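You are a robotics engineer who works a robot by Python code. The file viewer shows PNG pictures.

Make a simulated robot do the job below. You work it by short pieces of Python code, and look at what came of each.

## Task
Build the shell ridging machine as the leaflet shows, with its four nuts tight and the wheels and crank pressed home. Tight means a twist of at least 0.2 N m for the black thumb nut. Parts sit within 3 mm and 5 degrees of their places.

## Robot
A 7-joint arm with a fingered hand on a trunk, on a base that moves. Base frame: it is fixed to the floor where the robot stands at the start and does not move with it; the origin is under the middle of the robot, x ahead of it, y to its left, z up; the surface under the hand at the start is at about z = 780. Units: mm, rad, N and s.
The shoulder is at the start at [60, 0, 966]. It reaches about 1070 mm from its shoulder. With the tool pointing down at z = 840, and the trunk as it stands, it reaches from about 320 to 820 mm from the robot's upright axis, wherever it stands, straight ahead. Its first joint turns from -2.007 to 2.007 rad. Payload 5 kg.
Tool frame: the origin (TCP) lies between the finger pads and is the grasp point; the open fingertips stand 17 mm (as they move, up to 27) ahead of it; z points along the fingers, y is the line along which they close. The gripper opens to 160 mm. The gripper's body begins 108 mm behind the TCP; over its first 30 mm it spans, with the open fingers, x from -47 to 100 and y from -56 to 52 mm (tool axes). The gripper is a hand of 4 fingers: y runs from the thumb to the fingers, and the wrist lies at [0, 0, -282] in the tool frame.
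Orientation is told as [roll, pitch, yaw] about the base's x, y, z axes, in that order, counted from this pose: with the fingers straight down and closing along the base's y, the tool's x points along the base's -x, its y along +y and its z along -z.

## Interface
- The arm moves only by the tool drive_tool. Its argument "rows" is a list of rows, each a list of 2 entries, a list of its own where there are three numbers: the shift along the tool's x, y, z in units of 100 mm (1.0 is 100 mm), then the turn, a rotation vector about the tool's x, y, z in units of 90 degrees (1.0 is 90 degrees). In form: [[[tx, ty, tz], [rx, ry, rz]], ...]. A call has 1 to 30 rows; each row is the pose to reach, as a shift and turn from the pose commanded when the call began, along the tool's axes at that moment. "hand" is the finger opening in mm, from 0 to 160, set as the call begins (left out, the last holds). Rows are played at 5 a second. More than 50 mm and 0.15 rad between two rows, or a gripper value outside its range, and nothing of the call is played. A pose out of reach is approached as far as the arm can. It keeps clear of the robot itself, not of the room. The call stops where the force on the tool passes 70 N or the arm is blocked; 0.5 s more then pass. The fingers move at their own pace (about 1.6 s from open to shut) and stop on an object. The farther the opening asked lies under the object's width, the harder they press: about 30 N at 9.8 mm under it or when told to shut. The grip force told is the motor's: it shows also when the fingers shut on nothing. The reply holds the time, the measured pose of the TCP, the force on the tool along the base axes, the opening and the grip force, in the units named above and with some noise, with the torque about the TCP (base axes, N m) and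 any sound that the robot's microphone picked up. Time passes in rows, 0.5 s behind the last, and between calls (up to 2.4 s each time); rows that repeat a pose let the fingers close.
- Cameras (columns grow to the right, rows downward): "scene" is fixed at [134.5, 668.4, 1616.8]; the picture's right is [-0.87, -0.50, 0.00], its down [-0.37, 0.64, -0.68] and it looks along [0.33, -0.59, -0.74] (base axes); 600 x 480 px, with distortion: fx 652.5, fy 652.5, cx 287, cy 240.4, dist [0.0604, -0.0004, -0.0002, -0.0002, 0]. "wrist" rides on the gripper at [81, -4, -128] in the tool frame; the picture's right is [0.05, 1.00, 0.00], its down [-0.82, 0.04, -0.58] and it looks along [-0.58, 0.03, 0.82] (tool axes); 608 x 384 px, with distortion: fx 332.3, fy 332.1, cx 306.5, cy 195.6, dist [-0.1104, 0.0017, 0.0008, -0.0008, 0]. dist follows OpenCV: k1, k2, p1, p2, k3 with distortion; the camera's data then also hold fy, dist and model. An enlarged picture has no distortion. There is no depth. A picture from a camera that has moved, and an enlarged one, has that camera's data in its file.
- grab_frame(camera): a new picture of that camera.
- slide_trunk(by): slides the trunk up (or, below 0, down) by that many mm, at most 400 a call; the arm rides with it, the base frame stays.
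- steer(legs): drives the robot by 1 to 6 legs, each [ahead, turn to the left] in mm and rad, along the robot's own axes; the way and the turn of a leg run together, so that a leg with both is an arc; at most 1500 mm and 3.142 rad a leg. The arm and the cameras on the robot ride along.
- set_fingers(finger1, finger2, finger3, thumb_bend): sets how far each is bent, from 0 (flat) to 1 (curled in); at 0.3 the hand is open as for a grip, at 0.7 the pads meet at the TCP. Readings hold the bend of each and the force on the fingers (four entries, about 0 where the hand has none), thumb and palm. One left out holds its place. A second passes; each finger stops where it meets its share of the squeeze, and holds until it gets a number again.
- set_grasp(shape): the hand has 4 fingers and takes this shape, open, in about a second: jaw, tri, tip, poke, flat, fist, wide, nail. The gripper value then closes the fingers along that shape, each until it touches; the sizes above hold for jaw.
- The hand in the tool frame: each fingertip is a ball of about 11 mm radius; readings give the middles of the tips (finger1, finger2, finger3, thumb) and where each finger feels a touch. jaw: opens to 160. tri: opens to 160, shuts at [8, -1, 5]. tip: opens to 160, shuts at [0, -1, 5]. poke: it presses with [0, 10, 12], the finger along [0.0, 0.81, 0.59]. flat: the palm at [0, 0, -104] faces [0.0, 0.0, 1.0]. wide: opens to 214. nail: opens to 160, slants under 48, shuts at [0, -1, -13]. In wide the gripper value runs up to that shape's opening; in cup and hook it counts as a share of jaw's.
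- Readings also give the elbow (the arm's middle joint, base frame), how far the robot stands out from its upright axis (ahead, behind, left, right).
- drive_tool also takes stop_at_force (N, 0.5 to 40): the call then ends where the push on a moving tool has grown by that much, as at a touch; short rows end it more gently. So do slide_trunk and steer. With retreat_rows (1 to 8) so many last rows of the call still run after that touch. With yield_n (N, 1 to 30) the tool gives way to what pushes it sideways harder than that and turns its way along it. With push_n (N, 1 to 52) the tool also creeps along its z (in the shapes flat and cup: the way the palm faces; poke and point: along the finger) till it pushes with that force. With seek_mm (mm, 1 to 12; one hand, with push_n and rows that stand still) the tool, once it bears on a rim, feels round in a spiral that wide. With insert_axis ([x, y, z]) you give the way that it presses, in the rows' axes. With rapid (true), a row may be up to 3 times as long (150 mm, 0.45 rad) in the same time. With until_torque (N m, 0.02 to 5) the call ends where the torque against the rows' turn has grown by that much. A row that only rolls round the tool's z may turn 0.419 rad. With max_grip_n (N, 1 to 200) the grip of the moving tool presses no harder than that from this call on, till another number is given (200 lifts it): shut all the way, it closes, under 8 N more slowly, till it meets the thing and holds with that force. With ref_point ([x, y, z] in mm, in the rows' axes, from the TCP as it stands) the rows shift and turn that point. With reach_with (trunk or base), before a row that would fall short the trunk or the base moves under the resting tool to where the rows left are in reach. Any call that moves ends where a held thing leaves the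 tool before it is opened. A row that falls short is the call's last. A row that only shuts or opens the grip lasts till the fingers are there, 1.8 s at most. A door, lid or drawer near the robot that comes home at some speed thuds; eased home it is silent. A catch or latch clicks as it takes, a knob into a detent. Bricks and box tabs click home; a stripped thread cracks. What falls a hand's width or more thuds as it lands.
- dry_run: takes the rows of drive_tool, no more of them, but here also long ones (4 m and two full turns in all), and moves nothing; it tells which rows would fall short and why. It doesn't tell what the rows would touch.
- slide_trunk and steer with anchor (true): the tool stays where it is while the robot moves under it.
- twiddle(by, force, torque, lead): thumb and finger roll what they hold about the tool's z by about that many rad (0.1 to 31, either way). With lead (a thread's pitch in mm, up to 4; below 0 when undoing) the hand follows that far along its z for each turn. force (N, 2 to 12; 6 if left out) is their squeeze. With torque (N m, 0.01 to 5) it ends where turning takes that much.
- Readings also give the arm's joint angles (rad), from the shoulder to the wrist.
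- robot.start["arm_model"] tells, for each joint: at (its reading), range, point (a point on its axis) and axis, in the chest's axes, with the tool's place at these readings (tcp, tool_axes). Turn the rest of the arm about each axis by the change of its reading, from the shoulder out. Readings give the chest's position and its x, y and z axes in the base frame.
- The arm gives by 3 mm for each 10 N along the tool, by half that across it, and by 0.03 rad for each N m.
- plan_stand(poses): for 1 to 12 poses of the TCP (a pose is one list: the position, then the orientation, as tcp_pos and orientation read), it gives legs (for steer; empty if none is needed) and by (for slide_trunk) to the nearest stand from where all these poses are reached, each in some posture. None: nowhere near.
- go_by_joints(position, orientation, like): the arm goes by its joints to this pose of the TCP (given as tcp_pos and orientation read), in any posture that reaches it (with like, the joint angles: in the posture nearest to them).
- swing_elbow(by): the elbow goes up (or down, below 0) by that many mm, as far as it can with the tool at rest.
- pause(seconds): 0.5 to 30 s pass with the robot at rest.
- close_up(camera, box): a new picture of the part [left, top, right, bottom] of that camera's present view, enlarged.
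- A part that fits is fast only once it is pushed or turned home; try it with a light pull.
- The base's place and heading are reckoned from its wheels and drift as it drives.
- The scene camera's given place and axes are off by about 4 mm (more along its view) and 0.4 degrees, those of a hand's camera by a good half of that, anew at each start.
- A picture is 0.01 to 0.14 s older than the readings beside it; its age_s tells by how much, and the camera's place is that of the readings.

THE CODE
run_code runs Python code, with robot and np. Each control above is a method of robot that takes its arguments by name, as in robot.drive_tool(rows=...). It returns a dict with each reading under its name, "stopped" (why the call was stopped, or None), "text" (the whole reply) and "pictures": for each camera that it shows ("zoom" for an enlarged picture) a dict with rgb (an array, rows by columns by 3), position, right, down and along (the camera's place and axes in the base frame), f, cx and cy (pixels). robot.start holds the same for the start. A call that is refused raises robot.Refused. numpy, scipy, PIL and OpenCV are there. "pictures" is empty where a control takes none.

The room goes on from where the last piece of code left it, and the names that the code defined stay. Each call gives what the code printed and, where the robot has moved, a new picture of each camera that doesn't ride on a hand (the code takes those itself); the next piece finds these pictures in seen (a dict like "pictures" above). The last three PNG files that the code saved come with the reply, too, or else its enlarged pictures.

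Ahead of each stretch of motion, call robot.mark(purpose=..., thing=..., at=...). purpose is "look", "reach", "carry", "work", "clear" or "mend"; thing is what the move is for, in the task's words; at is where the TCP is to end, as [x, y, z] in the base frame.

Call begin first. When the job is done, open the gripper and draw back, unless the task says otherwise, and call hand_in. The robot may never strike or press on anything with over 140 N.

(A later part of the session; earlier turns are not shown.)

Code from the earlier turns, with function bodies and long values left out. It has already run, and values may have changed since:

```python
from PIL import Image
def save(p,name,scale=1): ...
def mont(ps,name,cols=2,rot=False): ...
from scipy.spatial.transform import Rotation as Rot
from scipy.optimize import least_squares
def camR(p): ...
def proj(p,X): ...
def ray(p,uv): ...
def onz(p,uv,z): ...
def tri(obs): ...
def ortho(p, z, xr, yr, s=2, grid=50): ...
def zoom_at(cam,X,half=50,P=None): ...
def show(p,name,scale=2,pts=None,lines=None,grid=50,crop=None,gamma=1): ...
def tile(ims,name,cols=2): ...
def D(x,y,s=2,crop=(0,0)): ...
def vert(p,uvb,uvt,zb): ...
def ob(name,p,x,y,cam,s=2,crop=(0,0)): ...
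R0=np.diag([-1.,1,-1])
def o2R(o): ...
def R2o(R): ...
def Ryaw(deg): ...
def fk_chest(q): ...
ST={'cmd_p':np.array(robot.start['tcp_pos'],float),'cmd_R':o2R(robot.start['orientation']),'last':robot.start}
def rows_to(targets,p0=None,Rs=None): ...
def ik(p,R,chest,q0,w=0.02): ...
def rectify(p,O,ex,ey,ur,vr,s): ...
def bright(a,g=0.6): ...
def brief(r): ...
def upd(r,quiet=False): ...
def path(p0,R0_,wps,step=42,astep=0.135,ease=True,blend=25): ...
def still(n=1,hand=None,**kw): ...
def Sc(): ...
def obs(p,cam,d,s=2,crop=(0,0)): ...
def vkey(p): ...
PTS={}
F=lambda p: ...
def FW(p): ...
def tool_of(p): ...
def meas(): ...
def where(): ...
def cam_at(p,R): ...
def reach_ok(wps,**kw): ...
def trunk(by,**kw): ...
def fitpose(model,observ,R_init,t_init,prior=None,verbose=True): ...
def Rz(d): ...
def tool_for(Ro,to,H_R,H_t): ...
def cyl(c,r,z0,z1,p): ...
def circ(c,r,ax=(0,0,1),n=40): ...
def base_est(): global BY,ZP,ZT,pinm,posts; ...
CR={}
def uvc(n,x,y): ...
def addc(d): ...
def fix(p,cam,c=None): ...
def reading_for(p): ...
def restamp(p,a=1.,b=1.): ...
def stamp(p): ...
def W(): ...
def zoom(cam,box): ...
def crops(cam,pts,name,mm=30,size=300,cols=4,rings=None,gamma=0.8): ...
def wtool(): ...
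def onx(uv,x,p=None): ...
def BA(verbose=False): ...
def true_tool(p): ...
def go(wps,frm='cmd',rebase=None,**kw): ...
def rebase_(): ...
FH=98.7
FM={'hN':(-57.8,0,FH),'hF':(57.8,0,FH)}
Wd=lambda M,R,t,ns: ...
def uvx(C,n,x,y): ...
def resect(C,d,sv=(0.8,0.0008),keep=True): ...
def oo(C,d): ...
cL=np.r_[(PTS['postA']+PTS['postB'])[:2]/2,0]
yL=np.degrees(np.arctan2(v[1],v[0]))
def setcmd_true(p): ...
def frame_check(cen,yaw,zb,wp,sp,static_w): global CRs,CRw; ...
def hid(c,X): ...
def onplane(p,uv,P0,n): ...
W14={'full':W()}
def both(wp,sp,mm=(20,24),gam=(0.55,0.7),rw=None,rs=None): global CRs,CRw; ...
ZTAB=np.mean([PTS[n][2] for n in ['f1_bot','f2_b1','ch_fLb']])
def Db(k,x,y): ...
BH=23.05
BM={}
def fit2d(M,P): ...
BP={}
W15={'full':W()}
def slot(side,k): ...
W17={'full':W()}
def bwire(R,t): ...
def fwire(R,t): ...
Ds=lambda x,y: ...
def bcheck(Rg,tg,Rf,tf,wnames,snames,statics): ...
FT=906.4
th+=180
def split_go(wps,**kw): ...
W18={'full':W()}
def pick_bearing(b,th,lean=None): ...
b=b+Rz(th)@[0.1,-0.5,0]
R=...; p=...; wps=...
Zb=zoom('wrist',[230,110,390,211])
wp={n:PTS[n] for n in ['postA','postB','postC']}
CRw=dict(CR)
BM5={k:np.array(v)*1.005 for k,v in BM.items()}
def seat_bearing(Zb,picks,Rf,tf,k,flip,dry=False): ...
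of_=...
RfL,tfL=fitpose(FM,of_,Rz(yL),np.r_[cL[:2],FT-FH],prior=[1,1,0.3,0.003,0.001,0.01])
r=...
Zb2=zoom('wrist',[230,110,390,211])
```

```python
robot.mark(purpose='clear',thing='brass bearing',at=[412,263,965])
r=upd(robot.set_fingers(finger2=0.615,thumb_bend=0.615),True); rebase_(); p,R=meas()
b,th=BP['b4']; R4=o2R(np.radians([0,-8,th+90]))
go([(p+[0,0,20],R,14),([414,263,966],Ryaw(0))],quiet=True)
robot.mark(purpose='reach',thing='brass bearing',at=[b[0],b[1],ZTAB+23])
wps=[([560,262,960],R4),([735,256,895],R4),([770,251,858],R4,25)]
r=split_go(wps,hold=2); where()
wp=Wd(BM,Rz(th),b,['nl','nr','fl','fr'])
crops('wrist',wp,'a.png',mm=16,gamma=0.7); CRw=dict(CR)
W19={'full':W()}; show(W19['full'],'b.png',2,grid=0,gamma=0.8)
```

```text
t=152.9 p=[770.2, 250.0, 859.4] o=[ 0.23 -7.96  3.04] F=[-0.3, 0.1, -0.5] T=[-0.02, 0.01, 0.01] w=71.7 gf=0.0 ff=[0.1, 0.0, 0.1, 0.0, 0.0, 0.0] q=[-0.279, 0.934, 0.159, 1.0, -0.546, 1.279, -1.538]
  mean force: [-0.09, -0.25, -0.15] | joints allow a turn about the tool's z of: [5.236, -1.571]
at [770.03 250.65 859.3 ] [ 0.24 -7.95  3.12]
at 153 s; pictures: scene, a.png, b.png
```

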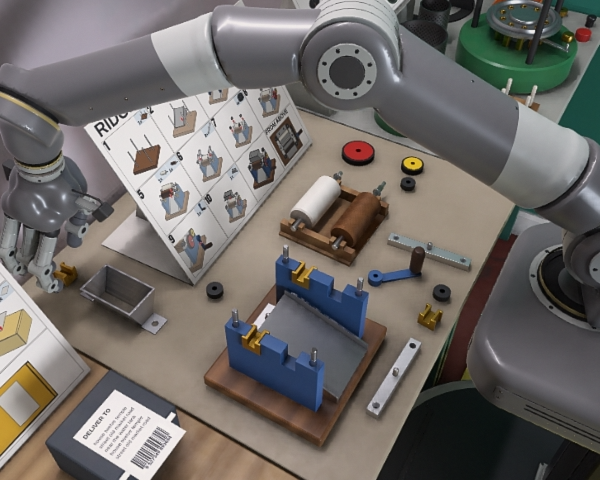

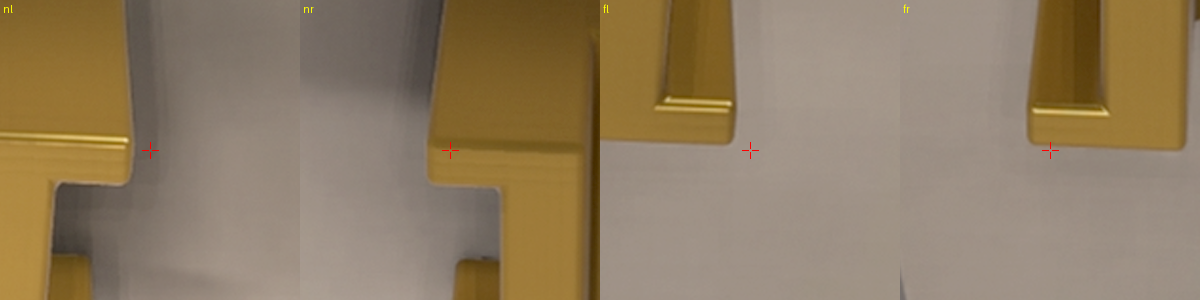

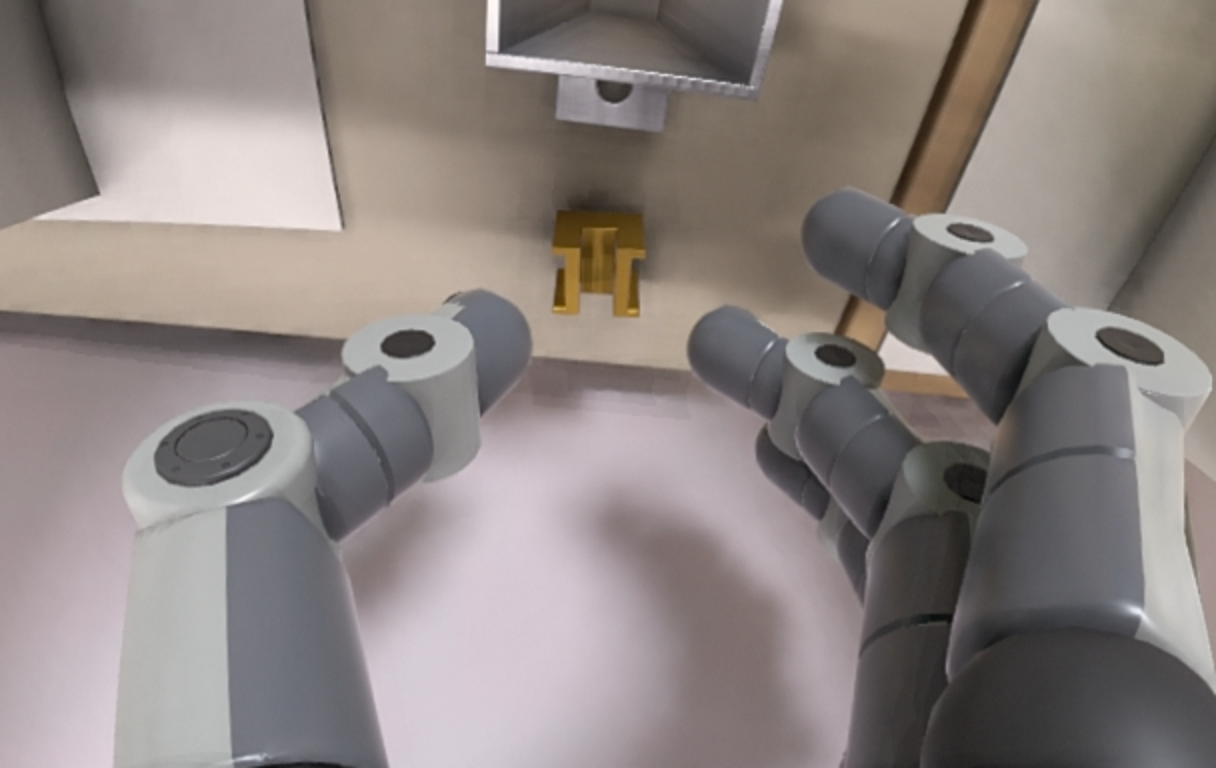

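```python
t,th,e=fit2d(BM,{n:onz(FW(CRw[n][0]),uvx(CRw,n,*xy),ZTAB+BH) for n,xy in {'nl':(133,141),'nr':(428,143),'fl':(734,145),'fr':(1028,144)}.items()}); print(t,th,e)
R4=o2R(np.radians([0,-8,th+90])); g=np.r_[t,ZTAB+17.5]-R4@[0,-0.6,5]
rebase_()
r=go([(g+[-1,0,24],R4,5),(g,R4,4)],ease=False,stop_at_force=3,hold=1); where(); print(g)
W20={'full':W()}; show(W20['full'],'b.png',2,grid=0,gamma=0.8)
if not r['stopped']:
    r=upd(robot.set_fingers(finger2=0.68,thumb_bend=0.675)); print(r['fingertips'])
Zb2=zoom('wrist',[230,110,390,211]); show(Zb2,'a.png',1,gamma=0.7)
```

```text
[786.8  247.87] -86.96630824080283 0.14985270092091696
t=156.2 p=[785.8, 249.7, 802.3] o=[ 0.29 -7.79  3.15] F=[0.7, 0.2, 2.6] T=[0.1, 0.09, -0.02] w=71.6 gf=1.0 ff=[2.7, 0.0, 0.1, 0.1, 0.0, 0.0] q=[-0.274, 1.042, 0.159, 0.944, -0.536, 1.218, -1.524]
  touch: [[36.8, 51.5, 17.7], -, -, -] | joints allow a turn about the tool's z of: [5.061, -1.571]
at [785.96 250.22 802.37] [ 0.35 -7.82  3.15]
[786.08 248.43 803.53]
t=157.5 p=[786.0, 249.6, 801.9] o=[ 0.29 -7.79  3.15] F=[-0.3, -0.1, 2.0] T=[0.03, 0.02, -0.01] w=62.2 gf=7.4 ff=[0.7, 6.6, 0.1, 0.0, 7.3, 0.0] q=[-0.274, 1.042, 0.159, 0.942, -0.538, 1.218, -1.524]
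  mean force: [-0.11, -0.46, 2.5] | touch: [[37.6, 52.9, 18.1], [0.1, 10.9, 7.7], -, [-0.4, -9.6, 5.3]]
[[29.6, 51.8, 5.2], [0.5, 18.9, 6.5], [-29.4, 50.8, 6.9], [-0.2, -19.0, 5.3]]
at 157 s; pictures: scene, b.png, a.png
```

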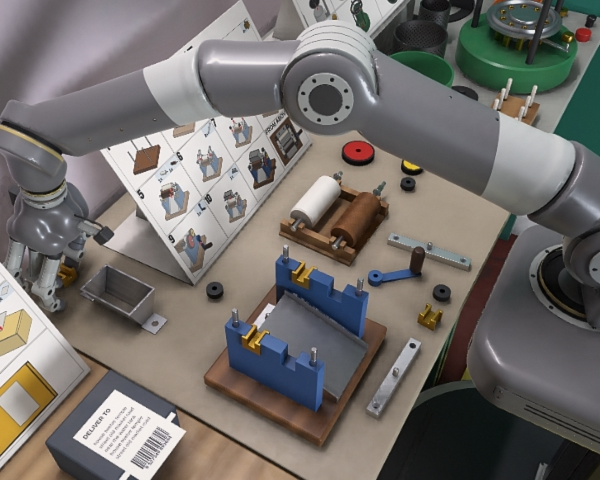

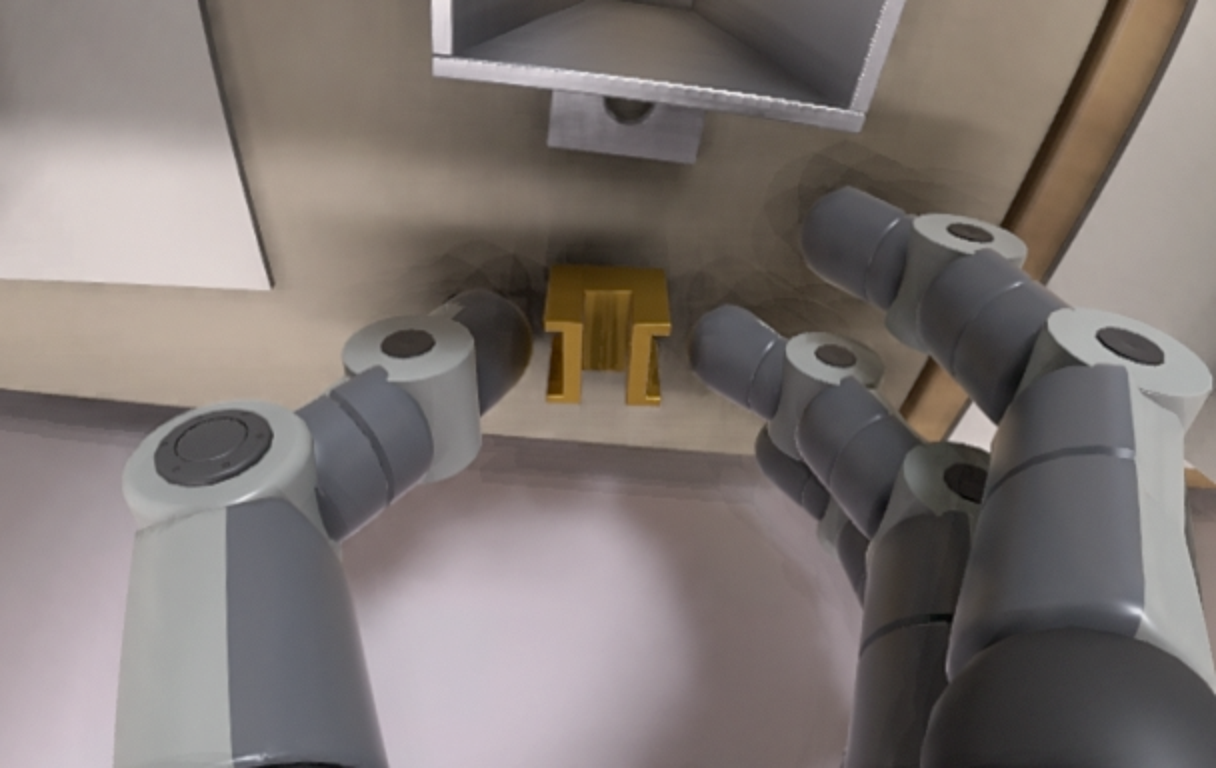

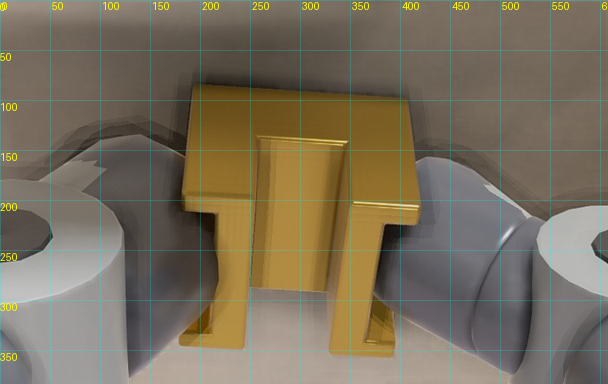

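```python
rebase_(); p,R=meas()
Rd=o2R(np.radians([0,-8,-33])); pd=np.array([527,256,p[2]])
robot.mark(purpose='carry',thing='brass bearing',at=list(map(float,pd)))
wps=[(p+[-2,0,22],R,12),(p+[-25,5,80],R),([640,268,882],o2R(np.radians([0,-8,-15]))),(pd+[10,3,60],Rd),(pd+[0,0,14],Rd,20)]
r=split_go(wps,hold=1); where()
if min(r['finger forces'][1],r['finger forces'][4])>2:
    r=go([(pd+[0,0,-3],Rd,3)],ease=False,stop_at_force=2.5); where()
    r=upd(robot.set_fingers(finger2=0.615,thumb_bend=0.615),True); rebase_(); p,R=meas()
    robot.mark(purpose='reach',thing='brass bearing',at=[527,256,ZTAB+21.5])
    wps=[(p+[0,0,24],R,14),(p+[0,0,50],o2R(np.radians([0,-4,-50]))),(p+[0,0,55],Ryaw(-100)),(p+[0,0,45],Ryaw(-123))]
    r=split_go(wps,hold=2); where()
wp=Wd(BM,Rz(-123),np.array([528,255,ZTAB]),['nl','nr','fl','fr'])
crops('wrist',wp,'a.png',mm=20,gamma=0.7); CRw=dict(CR)
```

```text
t=161.1 p=[529.1, 258.3, 811.6] o=[ -0.11  -8.31 -33.4 ] F=[0.5, -0.3, -0.7] T=[-0.02, -0.01, -0.01] w=58.6 gf=8.6 ff=[0.0, 8.3, 0.0, 0.0, 8.4, 0.0] q=[-0.553, 0.513, 0.024, 1.895, -0.44, 0.801, -0.447]
  touch: [-, [0.3, 14.6, 6.8], -, [-0.4, -7.3, 4.7]] | joints allow a turn about the tool's z of: [5.061, -2.967]
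at [529.17 258.15 811.86] [ -0.06  -8.32 -33.38]
t=162.6 p=[527.8, 256.7, 804.2] o=[ -0.11  -8.31 -33.4 ] F=[0.2, 0.3, -0.4] T=[0.04, 0.01, -0.01] w=66.8 gf=2.8 ff=[0.0, 2.3, 0.0, 0.0, 2.5, 0.0] q=[-0.555, 0.525, 0.024, 1.901, -0.438, 0.782, -0.435]
  STOPPED: stopped in row 5: the force on the tool changed by as much as was asked; the commanded pose now lies on the row's line, as far along as the tool got
  touch: [-, [-0.4, 7.5, 6.5], -, [0.6, -14.3, 5.3]] | joints allow a turn about the tool's z of: [5.061, -2.967] | stopped in row 5: the force on the tool changed by as much as was asked; the commanded pose now lies on the row's line, as far along as the tool got
at [528.1  256.84 804.68] [ -0.08  -8.31 -33.34]
t=167.1 p=[527.7, 257.3, 850.7] o=[  -0.23    0.06 -122.78] F=[-0.8, 0.1, -0.1] T=[0.02, 0.0, -0.01] w=72.2 gf=0.1 ff=[0.1, 0.1, 0.0, 0.0, 0.0, 0.0] q=[-0.677, 0.489, -0.218, 1.819, -0.124, 0.991, 0.698]
  mean force: [0.35, -0.04, -0.08] | joints allow a turn about the tool's z of: [4.014, -4.363]
at [527.66 257.41 850.65] [  -0.2     0.01 -122.72]
at 167 s; pictures: scene, a.png
```

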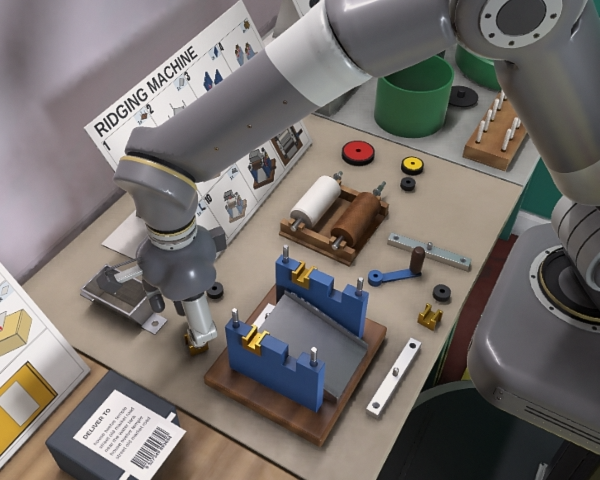

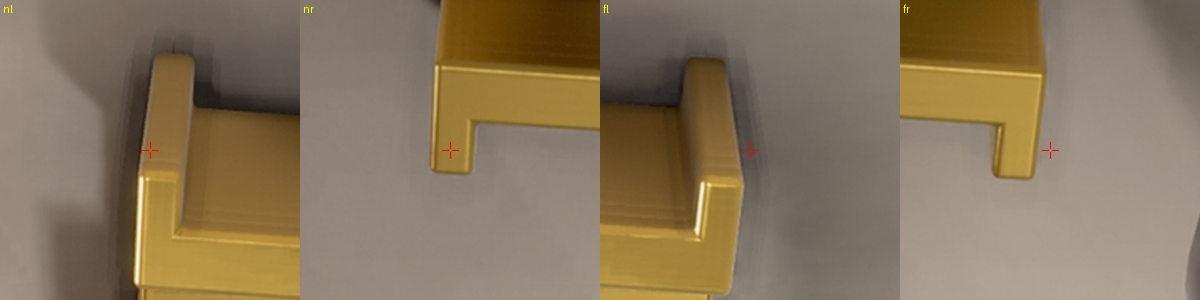

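```python
t,th,e=fit2d(BM,{n:onz(FW(CRw[n][0]),uvx(CRw,n,*xy),ZTAB+BH) for n,xy in {'nl':(137,175),'nr':(430,174),'fl':(743,180),'fr':(1035,180)}.items()}); print(t,th,e)
rebase_()
if pick_bearing(np.r_[t,ZTAB],th):
    sl=RfL@[-27,0,FH-24.05]+tfL; sy=-0.8
    robot.mark(purpose='carry',thing='brass bearing',at=list(map(float,sl+[0,0,21.5])))
    rebase_(); p,R=meas()
    wps=[(p+[0,0,20],R,12),(p+[0,0,125],Ryaw(-135)),([490,260,968],Ryaw(-160)),(np.r_[sl[:2]+[10,0],968],Ryaw(sy-180)),(sl+[0,0,21.5+24+7],Ryaw(sy-180),15)]
    r=split_go(wps,hold=3); where(); print(r['fingertips'])
Zb=zoom('wrist',[230,110,390,211]); show(Zb,'b.png',gamma=0.7)
wp={n:PTS[n] for n in ['postB','postC']}; wp.update(Wd(FM,RfL,tfL,['e0L','e0R']))
crops('wrist',wp,'a.png',mm=14,gamma=0.65); CRw=dict(CR)
```

```text
[526.22 253.73] -123.97309030202446 0.3204591312832008
t=169.5 p=[524.8, 252.6, 802.4] o=[   0.34    0.17 -124.22] F=[-0.3, 0.0, -0.1] T=[-0.02, -0.02, -0.01] w=72.2 gf=0.1 ff=[0.1, 0.1, 0.0, 0.1, 0.1, 0.0] q=[-0.67, 0.557, -0.211, 1.861, -0.066, 0.857, 0.745]
  joints allow a turn about the tool's z of: [3.665, -4.363]
at [525.09 252.78 802.09] [   0.4     0.18 -124.12]
t=170.8 p=[526.4, 252.9, 802.3] o=[   0.4     0.17 -124.16] F=[-0.8, -0.5, 0.8] T=[0.0, 0.0, 0.01] w=63.3 gf=5.9 ff=[0.1, 6.0, 0.0, 0.1, 6.8, 0.0] q=[-0.672, 0.557, -0.211, 1.861, -0.066, 0.855, 0.747]
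  mean force: [0.01, -0.39, 0.51] | touch: [-, [-1.4, 12.6, 10.2], -, [-0.5, -11.8, 5.8]]
[[29.7, 51.7, 6.9], [0.6, 20.1, 6.7], [-29.4, 50.8, 6.9], [0.1, -21.1, 3.7]]
t=174.3 p=[357.1, 264.9, 933.9] o=[  0.    -0.17 179.28] F=[0.7, -0.2, -0.7] T=[0.03, 0.0, -0.03] w=62.2 gf=6.4 ff=[0.0, 6.4, 0.0, 0.0, 6.3, 0.0] q=[-1.025, 0.061, -0.305, 2.166, -0.264, 1.075, 1.997]
  mean force: [0.18, -0.09, -0.83] | touch: [-, [-1.8, 14.4, 9.2], -, [-1.3, -11.1, 6.0]] | joints allow a turn about the tool's z of: [1.047, -4.887]
at [356.84 265.23 934.37] [ -0.03  -0.18 179.33]
[[29.7, 51.7, 6.9], [0.0, 21.4, 6.9], [-29.4, 50.8, 6.9], [-0.5, -20.6, 4.0]]
at 174 s; pictures: scene, b.png, a.png
```

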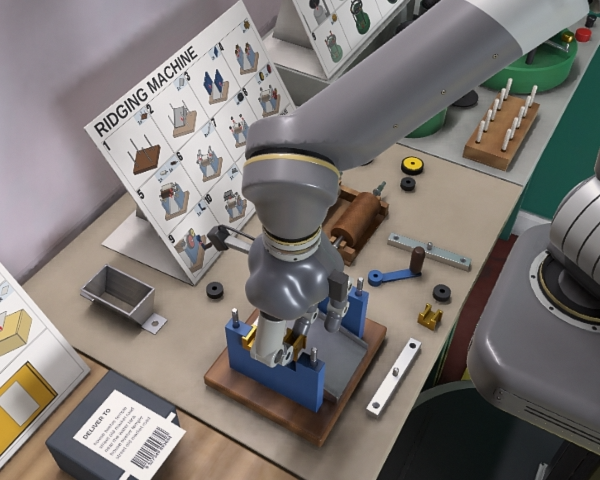

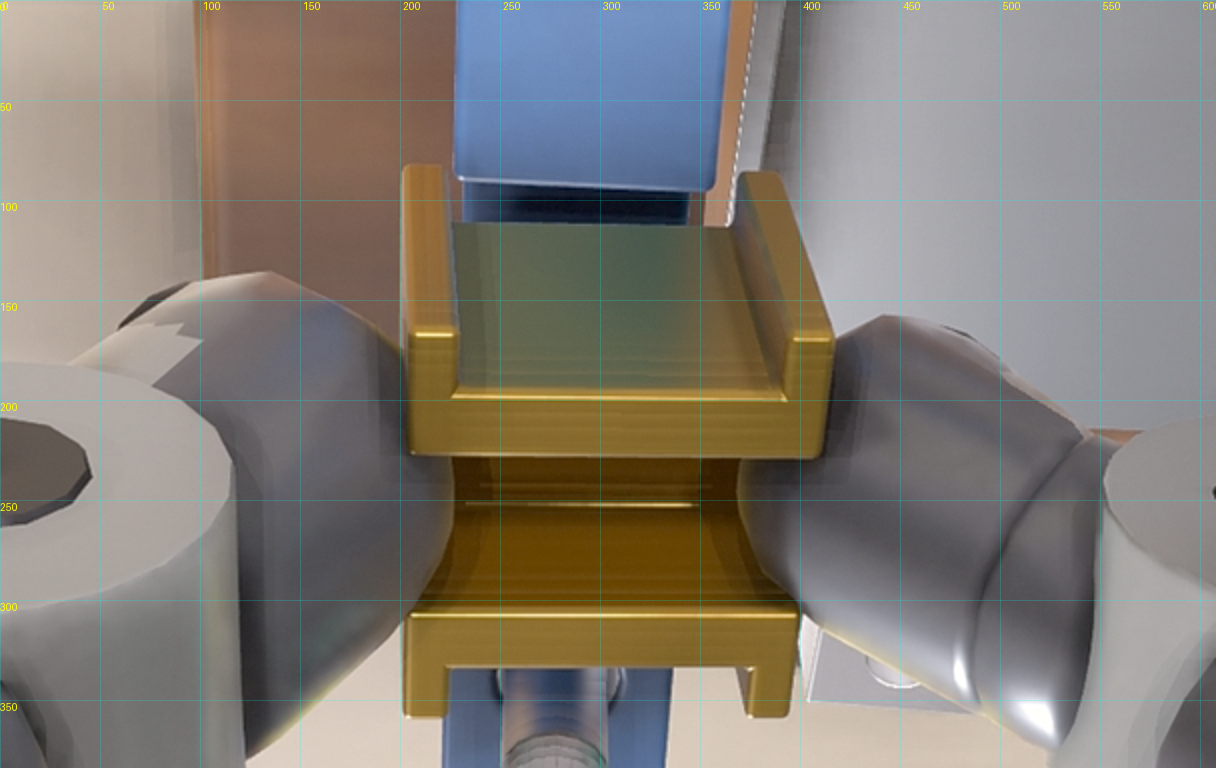

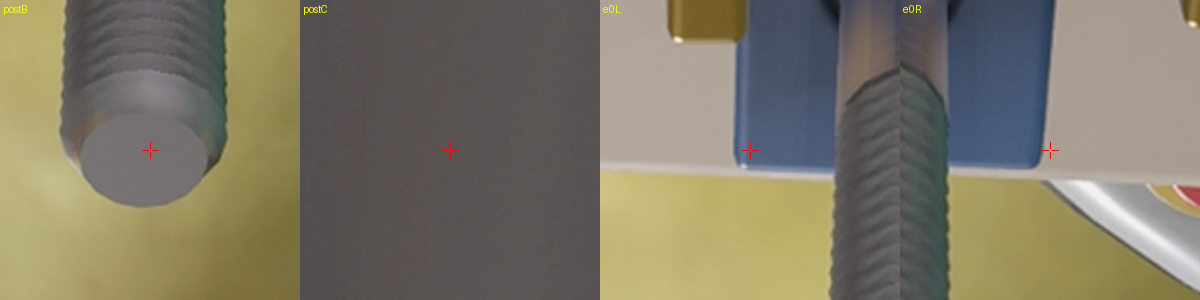

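```python
resect(CRw,{'postB':(144,159)})
of_=oo(CRw,{'e0L':(735,169),'e0R':(1040,169)})+[(FW(Zb),'s2L',np.array(D(454,181))),(FW(Zb),'s2R',np.array(D(714,192)))]
Rf2,tf2=fitpose(FM,of_,RfL,tfL,prior=[1,1,0.3,0.003,0.001,0.01])
r=seat_bearing(Zb,{'nl':(411,335),'nlb':(403,164),'fl':(837,339),'flb':(778,172),'nr':(403,718),'fr':(790,718),'snl':(409,454),'sfl':(821,458),'snr':(406,614),'sfr':(800,615)},Rf2,tf2,-1,True)
Zb2=zoom('wrist',[230,110,390,211]); show(Zb2,'b.png',1,gamma=0.7)
```

```text
view [ 0.26 -0.38  0.05] [-0. -0.  0.] res [ 0.02 -0.02]
t [383.52 264.42 807.73] rpy [-0.02 -0.02 -0.71] res mm [ 0.14  0.12 -0.15  0.11  0.16 -0.12 -0.14 -0.1 ]
t [357.61 264.56 912.67] rpy [ -4.41  -0.02 178.9 ] res mm [ 0.06 -0.12  0.06 -0.05 -0.1  -0.06  0.03 -0.13  0.14  0.14 -0.22  0.07  0.05  0.06 -0.06 -0.01  0.06  0.07 -0.01  0.04]
in hand [ 0.54  0.43 21.35] [4.39 0.16 0.44]
target [356.03 266.85 929.68] [  4.39  -0.19 179.71] now [357.14 264.98 934.1 ] [ -0.03  -0.18 179.33]
at [357.99 267.04 931.19] [  4.43  -0.08 179.7 ]
left over [ 2.26 -0.06  1.25]
t=177.8 p=[355.6, 267.6, 915.7] o=[  4.41  -0.11 179.62] F=[1.5, 0.1, -0.9] T=[-0.01, -0.06, -0.01] w=61.8 gf=6.4 ff=[0.0, 6.8, 0.0, 0.0, 6.5, 0.1] q=[-1.044, 0.129, -0.284, 2.147, -0.316, 1.084, 2.059]
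  STOPPED: stopped in row 10: the force on the tool changed by as much as was asked; the commanded pose now lies on the row's line, as far along as the tool got
  touch: [-, [-1.9, 13.9, 8.6], -, [-2.7, -11.7, 5.9]] | joints allow a turn about the tool's z of: [0.873, -5.061] | stopped in row 10: the force on the tool changed by as much as was asked; the commanded pose now lies on the row's line, as far along as the tool got
at [355.78 267.49 915.17] [  4.41  -0.11 179.67]
over the seat by 11.273308960053782
at 178 s; pictures: scene, b.png
```

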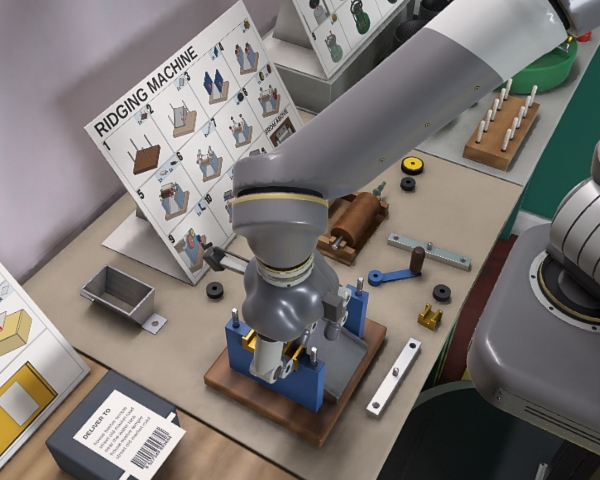

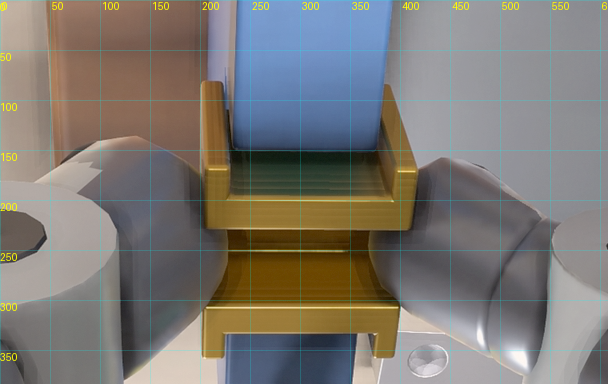

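```python
p,R=meas()
r=go([(p+[0.9,-0.2,-1],R,1),(p+[0.9,-0.2,-14],R,3)],ease=False,stop_at_force=4); p2,_=where(); print(p2-p)
Zb2=zoom('wrist',[230,110,390,211]); show(Zb2,'b.png',1,gamma=0.7)
```

```text
t=179.7 p=[356.8, 265.9, 905.0] o=[  4.41  -0.23 179.62] F=[-0.5, -2.9, 0.6] T=[-0.02, 0.01, -0.01] w=65.1 gf=3.0 ff=[0.0, 4.3, 0.0, 0.0, 1.3, 0.0] q=[-1.037, 0.145, -0.283, 2.155, -0.302, 1.054, 2.061]
  STOPPED: stopped in row 6: the force on the tool changed by as much as was asked; the commanded pose now lies on the row's line, as far along as the tool got
  touch: [-, [-1.2, 11.8, 8.2], -, [-2.6, -13.2, 7.3]] | joints allow a turn about the tool's z of: [1.047, -5.061] | stopped in row 6: the force on the tool changed by as much as was asked; the commanded pose now lies on the row's line, as far along as the tool got
at [356.56 265.91 905.61] [  4.45  -0.19 179.68]
[ 0.78 -1.58 -9.56]
at 180 s; pictures: scene, b.png
```

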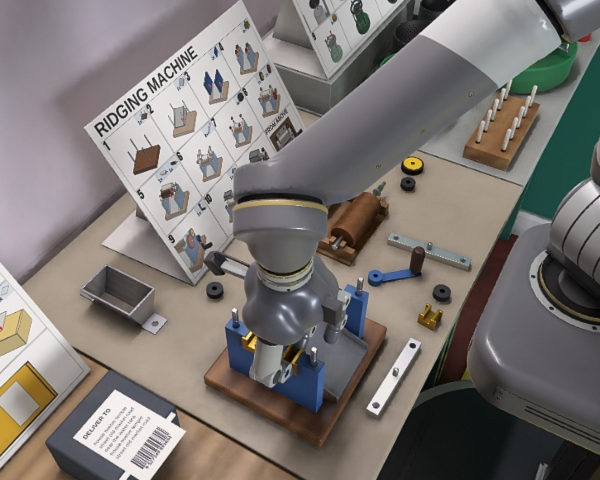

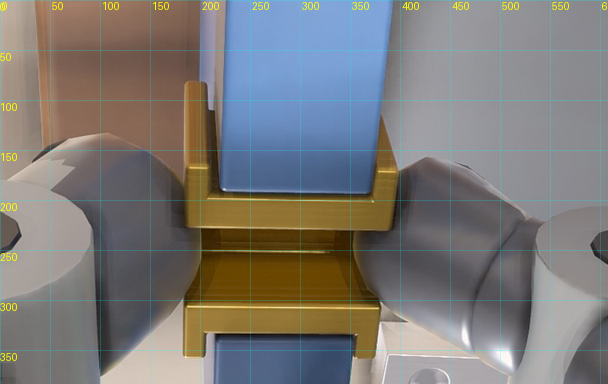

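```python
robot.mark(purpose='clear',thing='brass bearing',at=[357,265,966])
r=upd(robot.set_fingers(finger2=0.615,thumb_bend=0.615),True); rebase_()
def ik_q3(p,R,chest,q3,q0):
    def f(x):
        q=np.r_[x[:2],q3,x[2:]]; t,Rr,_,_=fk_chest(q)
        return np.r_[(t+chest-p),300*Rot.from_matrix(Rr@R.T).as_rotvec()]
    x0=np.r_[q0[:2],q0[3:]]; s=least_squares(f,x0,max_nfev=60); q=np.r_[s.x[:2],q3,s.x[2:]]
    return q,np.linalg.norm(s.fun)
def wrist_ik(pw,chest,q3):
    az=-np.arctan2(pw[1],pw[0]-59)
    def f(x): return fk_chest([x[0],x[1],q3,x[2],0,1,0])[2][5]+chest-pw
    s=least_squares(f,[az+q3*1.0,0.1,2.2],max_nfev=50); return s.x,np.linalg.norm(s.fun)
near={'b1':[239,39,802],'b1up':[239,39,850],'nutC':[241,-15,795],'bar1':[246,160,795],'bar2':[291,-88,795],'slotUp':[355,137,968],'slot':[355,137,904],'nutPup':[324,137,975],'mid':[300,90,900]}
for dz in (-100,-150,-200,-250):
    ch=np.array([0.3,-1.5,967.1+dz]); print('trunk',dz)
    for k,v in near.items():
        out=[]
        for q3 in (0,-0.4,-0.8,-1.2):
            x,e=wrist_ik(np.array(v)+[0,0,282],ch,q3); out.append(f"q3={q3}: {x[0]:.2f},{x[1]:.2f},{x[2]:.2f}{'*' if (x[1]<-0.3 or x[2]>2.55 or e>1 or abs(x[0])>1.9) else ' '}")
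        print('   ',k.ljust(7),' | '.join(out))
```

```text
trunk -100
    b1      q3=0: -0.21,-0.62,2.60* | q3=-0.4: -0.83,-0.70,2.60* | q3=-0.8: -1.78,-1.22,2.59* | q3=-1.2: -1.78,-0.95,2.59*
    b1up    q3=0: -0.21,-0.66,2.49* | q3=-0.4: -0.92,-0.76,2.49* | q3=-0.8: -1.78,-1.14,2.48* | q3=-1.2: -1.78,-0.83,2.46*
    nutC    q3=0: 0.09,-0.62,2.61* | q3=-0.4: -0.53,-0.69,2.61* | q3=-0.8: -1.49,-1.23,2.61* | q3=-1.2: -1.49,-0.97,2.61*
    bar1    q3=0: -0.70,-0.40,2.49* | q3=-0.4: -1.22,-0.45,2.49* | q3=-0.8: -1.83,-0.68,2.49* | q3=-1.2: -2.28,-0.82,2.45*
    bar2    q3=0: 0.36,-0.39,2.49* | q3=-0.4: -0.14,-0.44,2.49* | q3=-0.8: -0.75,-0.66,2.49* | q3=-1.2: -1.21,-0.81,2.44*
    slotUp  q3=0: -0.43,-0.28,1.95  | q3=-0.4: -0.95,-0.31,1.95* | q3=-0.8: -1.60,-0.49,1.95* | q3=-1.2: -2.00,-0.43,1.79*
    slot    q3=0: -0.43,-0.27,2.10  | q3=-0.4: -0.93,-0.30,2.10  | q3=-0.8: -1.50,-0.44,2.10* | q3=-1.2: -2.00,-0.52,2.00*
    nutPup  q3=0: -0.47,-0.35,1.99* | q3=-0.4: -1.05,-0.40,1.99* | q3=-0.8: -2.11,-0.88,1.99* | q3=-1.2: -2.04,-0.42,1.77*
    mid     q3=0: -0.35,-0.46,2.25* | q3=-0.4: -0.95,-0.51,2.25* | q3=-0.8: -1.92,-0.98,2.24* | q3=-1.2: -1.92,-0.58,2.10*
trunk -150
    b1      q3=0: -0.21,-0.66,2.49* | q3=-0.4: -0.92,-0.76,2.49* | q3=-0.8: -1.78,-1.13,2.48* | q3=-1.2: -1.78,-0.82,2.46*
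    b1up    q3=0: -0.21,-0.67,2.37* | q3=-0.4: -1.01,-0.79,2.37* | q3=-0.8: -1.78,-1.05,2.35* | q3=-1.2: -1.78,-0.68,2.28*
    nutC    q3=0: 0.09,-0.66,2.51* | q3=-0.4: -0.62,-0.76,2.51* | q3=-0.8: -1.49,-1.15,2.50* | q3=-1.2: -1.49,-0.85,2.48*
    bar1    q3=0: -0.70,-0.46,2.39* | q3=-0.4: -1.27,-0.51,2.39* | q3=-0.8: -2.08,-0.89,2.39* | q3=-1.2: -2.28,-0.71,2.31*
    bar2    q3=0: 0.36,-0.45,2.39* | q3=-0.4: -0.19,-0.50,2.39* | q3=-0.8: -0.97,-0.86,2.39* | q3=-1.2: -1.21,-0.71,2.31*
    slotUp  q3=0: -0.43,-0.27,1.81  | q3=-0.4: -0.97,-0.30,1.81* | q3=-0.8: -2.33,-0.97,1.81* | q3=-1.2: -2.00,-0.37,1.61*
    slot    q3=0: -0.43,-0.28,1.98  | q3=-0.4: -0.95,-0.31,1.98* | q3=-0.8: -1.58,-0.48,1.98* | q3=-1.2: -2.00,-0.45,1.83*
    nutPup  q3=0: -0.47,-0.34,1.85* | q3=-0.4: -1.07,-0.38,1.85* | q3=-0.8: -2.04,-0.75,1.83* | q3=-1.2: -2.04,-0.36,1.58*
    mid     q3=0: -0.35,-0.46,2.13* | q3=-0.4: -0.99,-0.53,2.13* | q3=-0.8: -1.92,-0.90,2.10* | q3=-1.2: -1.92,-0.48,1.90*
trunk -200
    b1      q3=0: -0.21,-0.67,2.37* | q3=-0.4: -1.02,-0.79,2.37* | q3=-0.8: -1.78,-1.05,2.34* | q3=-1.2: -1.78,-0.68,2.27*
    b1up    q3=0: -0.21,-0.67,2.24* | q3=-0.4: -1.11,-0.80,2.24* | q3=-0.8: -1.78,-0.95,2.20* | q3=-1.2: -1.78,-0.53,2.01*
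    nutC    q3=0: 0.09,-0.68,2.39* | q3=-0.4: -0.71,-0.79,2.39* | q3=-0.8: -1.48,-1.06,2.37* | q3=-1.2: -1.48,-0.70,2.30*
    bar1    q3=0: -0.70,-0.49,2.28* | q3=-0.4: -1.32,-0.55,2.28* | q3=-0.8: -2.28,-1.00,2.27* | q3=-1.2: -2.28,-0.60,2.14*
    bar2    q3=0: 0.36,-0.48,2.28* | q3=-0.4: -0.24,-0.54,2.28* | q3=-0.8: -1.21,-1.00,2.27* | q3=-1.2: -1.21,-0.60,2.14*
    slotUp  q3=0: -0.43,-0.25,1.66  | q3=-0.4: -0.97,-0.28,1.66  | q3=-0.8: -1.70,-0.46,1.66* | q3=-1.2: -2.00,-0.31,1.44*
    slot    q3=0: -0.43,-0.28,1.85  | q3=-0.4: -0.97,-0.31,1.85* | q3=-0.8: -1.66,-0.50,1.85* | q3=-1.2: -2.00,-0.38,1.66*
    nutPup  q3=0: -0.47,-0.31,1.70* | q3=-0.4: -1.08,-0.35,1.70* | q3=-0.8: -2.04,-0.66,1.67* | q3=-1.2: -2.04,-0.30,1.39*
    mid     q3=0: -0.35,-0.45,1.99* | q3=-0.4: -1.03,-0.52,1.99* | q3=-0.8: -1.92,-0.81,1.94* | q3=-1.2: -1.92,-0.39,1.68*
trunk -250
    b1      q3=0: -0.21,-0.67,2.24* | q3=-0.4: -1.11,-0.80,2.24* | q3=-0.8: -1.78,-0.95,2.19* | q3=-1.2: -1.78,-0.52,2.00*
    b1up    q3=0: -0.21,-0.65,2.10* | q3=-0.4: -1.20,-0.79,2.10* | q3=-0.8: -1.78,-0.85,2.01* | q3=-1.2: -1.78,-0.39,1.68*
    nutC    q3=0: 0.09,-0.67,2.26* | q3=-0.4: -0.81,-0.81,2.26* | q3=-0.8: -1.48,-0.97,2.22* | q3=-1.2: -1.48,-0.55,2.04*
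    bar1    q3=0: -0.70,-0.50,2.16* | q3=-0.4: -1.37,-0.57,2.16* | q3=-0.8: -2.27,-0.91,2.13* | q3=-1.2: -2.27,-0.49,1.94*
    bar2    q3=0: 0.37,-0.49,2.16* | q3=-0.4: -0.29,-0.56,2.16* | q3=-0.8: -1.21,-0.91,2.13* | q3=-1.2: -1.21,-0.49,1.93*
    slotUp  q3=0: -0.43,-0.21,1.49  | q3=-0.4: -0.97,-0.23,1.49  | q3=-0.8: -1.66,-0.38,1.49* | q3=-1.2: -2.00,-0.27,1.28*
    slot    q3=0: -0.43,-0.25,1.71  | q3=-0.4: -0.97,-0.29,1.71  | q3=-0.8: -1.70,-0.48,1.71* | q3=-1.2: -2.00,-0.33,1.49*
    nutPup  q3=0: -0.47,-0.27,1.53  | q3=-0.4: -1.07,-0.30,1.53* | q3=-0.8: -2.04,-0.58,1.50* | q3=-1.2: -2.04,-0.25,1.22*
    mid     q3=0: -0.35,-0.43,1.85* | q3=-0.4: -1.06,-0.50,1.85* | q3=-0.8: -1.92,-0.71,1.76* | q3=-1.2: -1.92,-0.31,1.45*
at 181 s; pictures: scene
```

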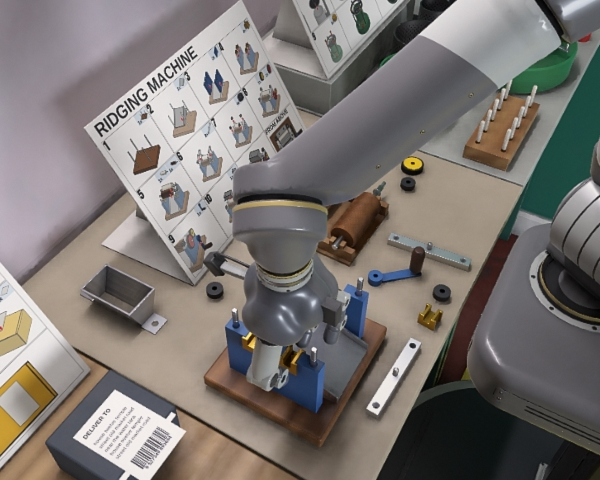

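```python
W21=W(); show(W21,'a.png',grid=0,gamma=0.7)
ims=[Image.fromarray(ortho(FW(p),0,(-1500,600),(-900,1100),0.3,200)) for p in [W21,W17['full'],W14['full'],W15['full']]]
tile(ims,'b.png')
```

```text
at 181 s; pictures: a.png, b.png
```

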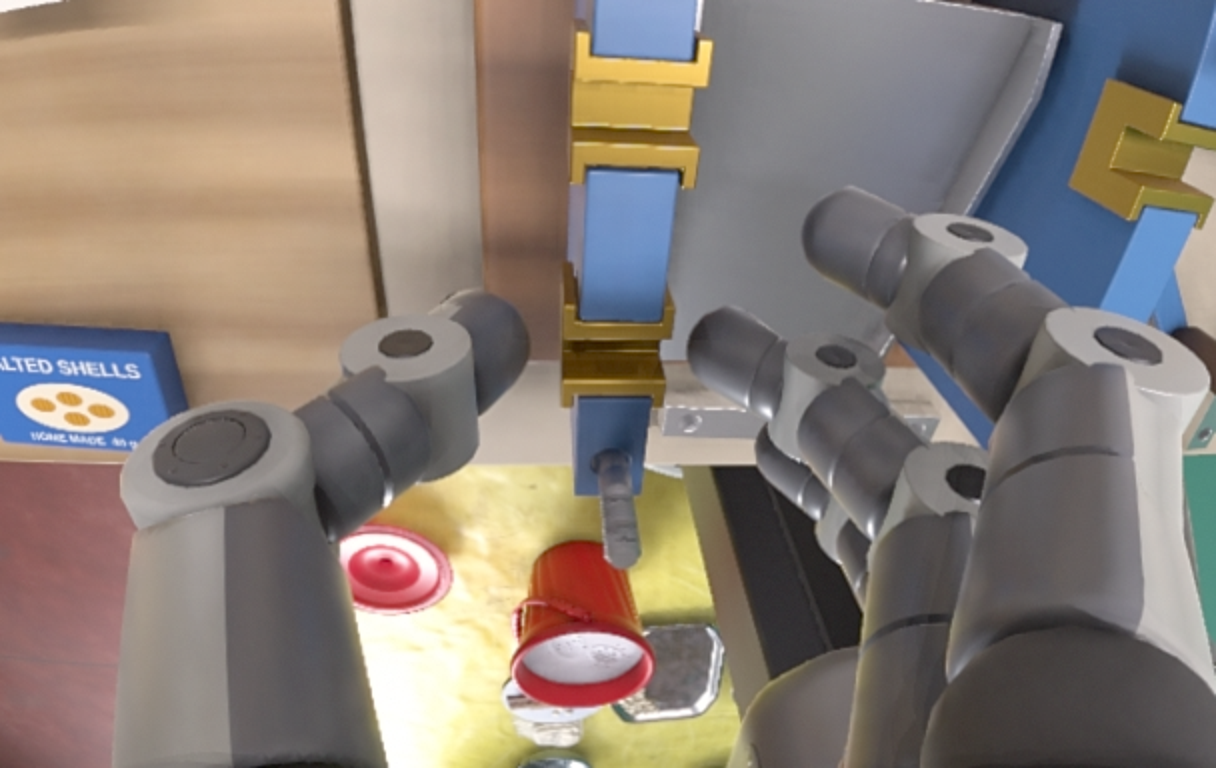

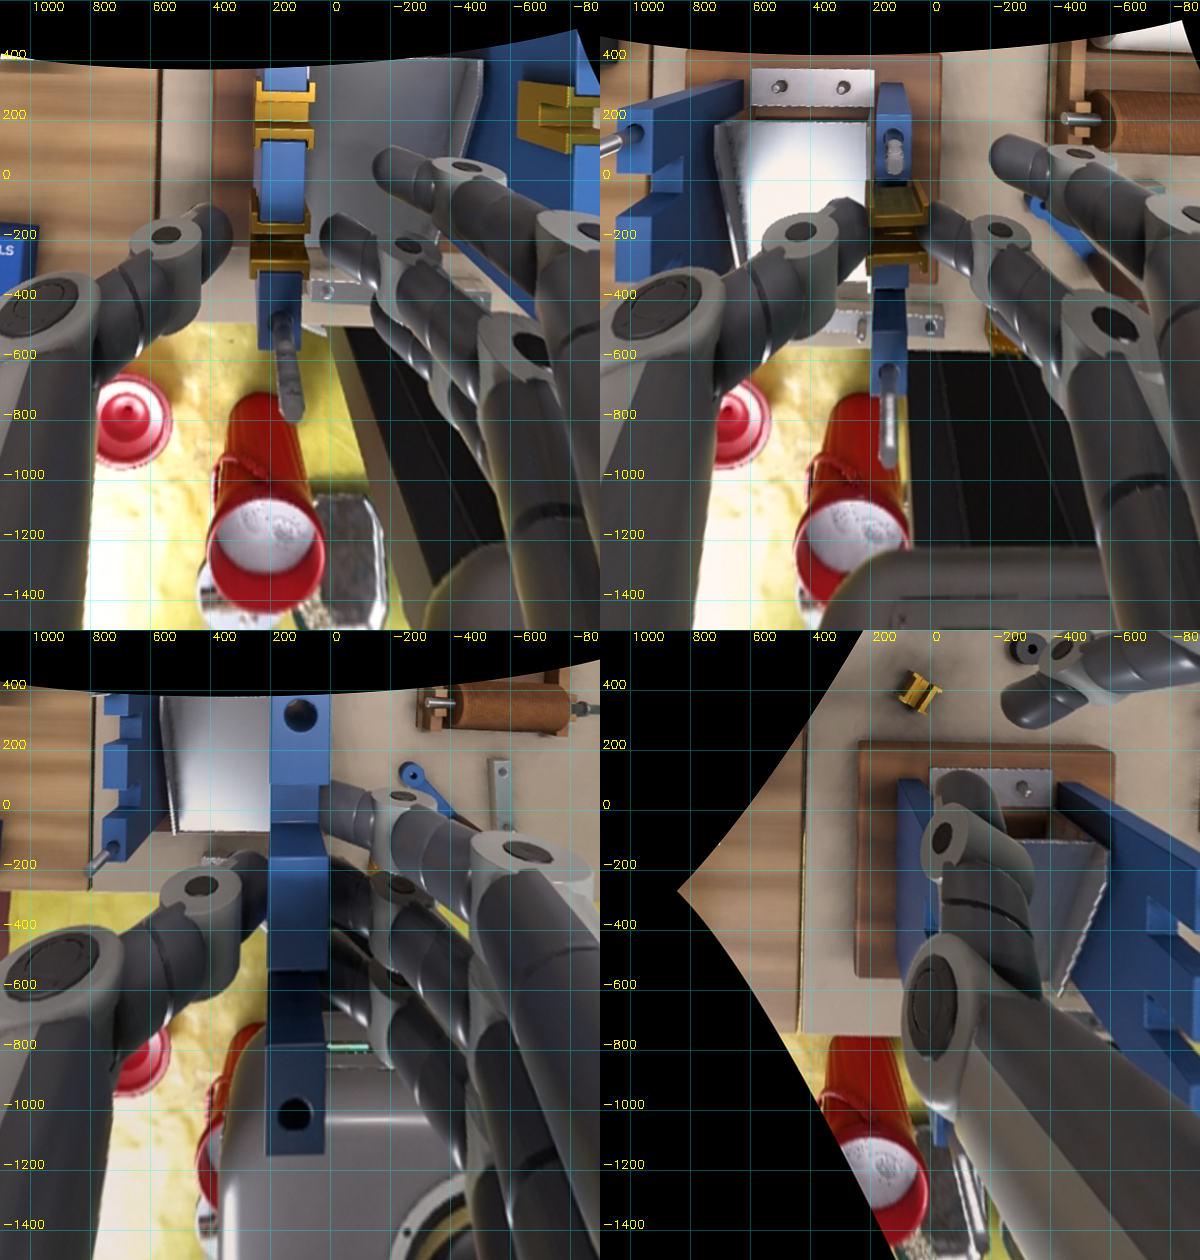

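```python
ODO={'R':np.eye(3),'t':np.zeros(3)}
_stamp=stamp
def stamp(p):
    q=dict(_stamp(p)); R=ODO['R']; q['position']=R@np.array(q['position'])+ODO['t']
    for k in ('right','down','along'): q[k]=R@np.array(q[k])
    return q
p,R=meas()
go([(p+[0,0,20],R,14),([357,264,976],Ryaw(-183))],quiet=True)
b,th=BP['b1']
robot.mark(purpose='reach',thing='brass bearing',at=[b[0],b[1],ZTAB+21.5])
r=upd(robot.steer(legs=[[-130,0]])); print(r['robot x, y, heading']); rebase_(); where()
wps=[([240,150,965],Ryaw(th)),([240,60,930],Ryaw(th)),(b+[0,0,95],Ryaw(th),25)]
r=split_go(wps,hold=3); where()
W22=W(); show(W22,'b.png',grid=0)
wp=Wd(BM,Rz(th),b,['nl','nr','fl','fr']); wp.update({n:PTS[n] for n in ['nutC','bar1_h1']})
crops('wrist',wp,'a.png',mm=26,gamma=0.7); CRw=dict(CR)
```

```text
t=183.2 p=[228.0, 264.7, 974.6] o=[  0.23  -0.17 177.16] F=[0.6, -0.3, -0.1] T=[0.01, 0.04, 0.02] w=72.4 gf=0.1 ff=[0.1, 0.1, 0.0, 0.0, 0.0, 0.1] q=[-1.016, 0.003, -0.286, 2.114, -0.333, 1.21, 2.016]
[-128.2, 1.5, -0.0]
at [227.55 264.55 974.19] [  0.26  -0.19 177.13]
t=185.6 p=[238.3, 38.0, 878.1] o=[ -0.06   0.   172.4 ] F=[0.4, -0.2, -0.1] T=[0.01, 0.01, 0.02] w=72.4 gf=0.1 ff=[0.0, 0.0, 0.0, 0.0, 0.0, 0.1] q=[-0.707, -0.061, -0.572, 2.47, -0.269, 0.841, 1.653]
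  mean force: [0.17, -0.28, 0.05] | joints allow a turn about the tool's z of: [1.396, -4.887]
at [238.12  38.25 877.89] [ -0.03   0.   172.45]
at 186 s; pictures: scene, b.png, a.png
```

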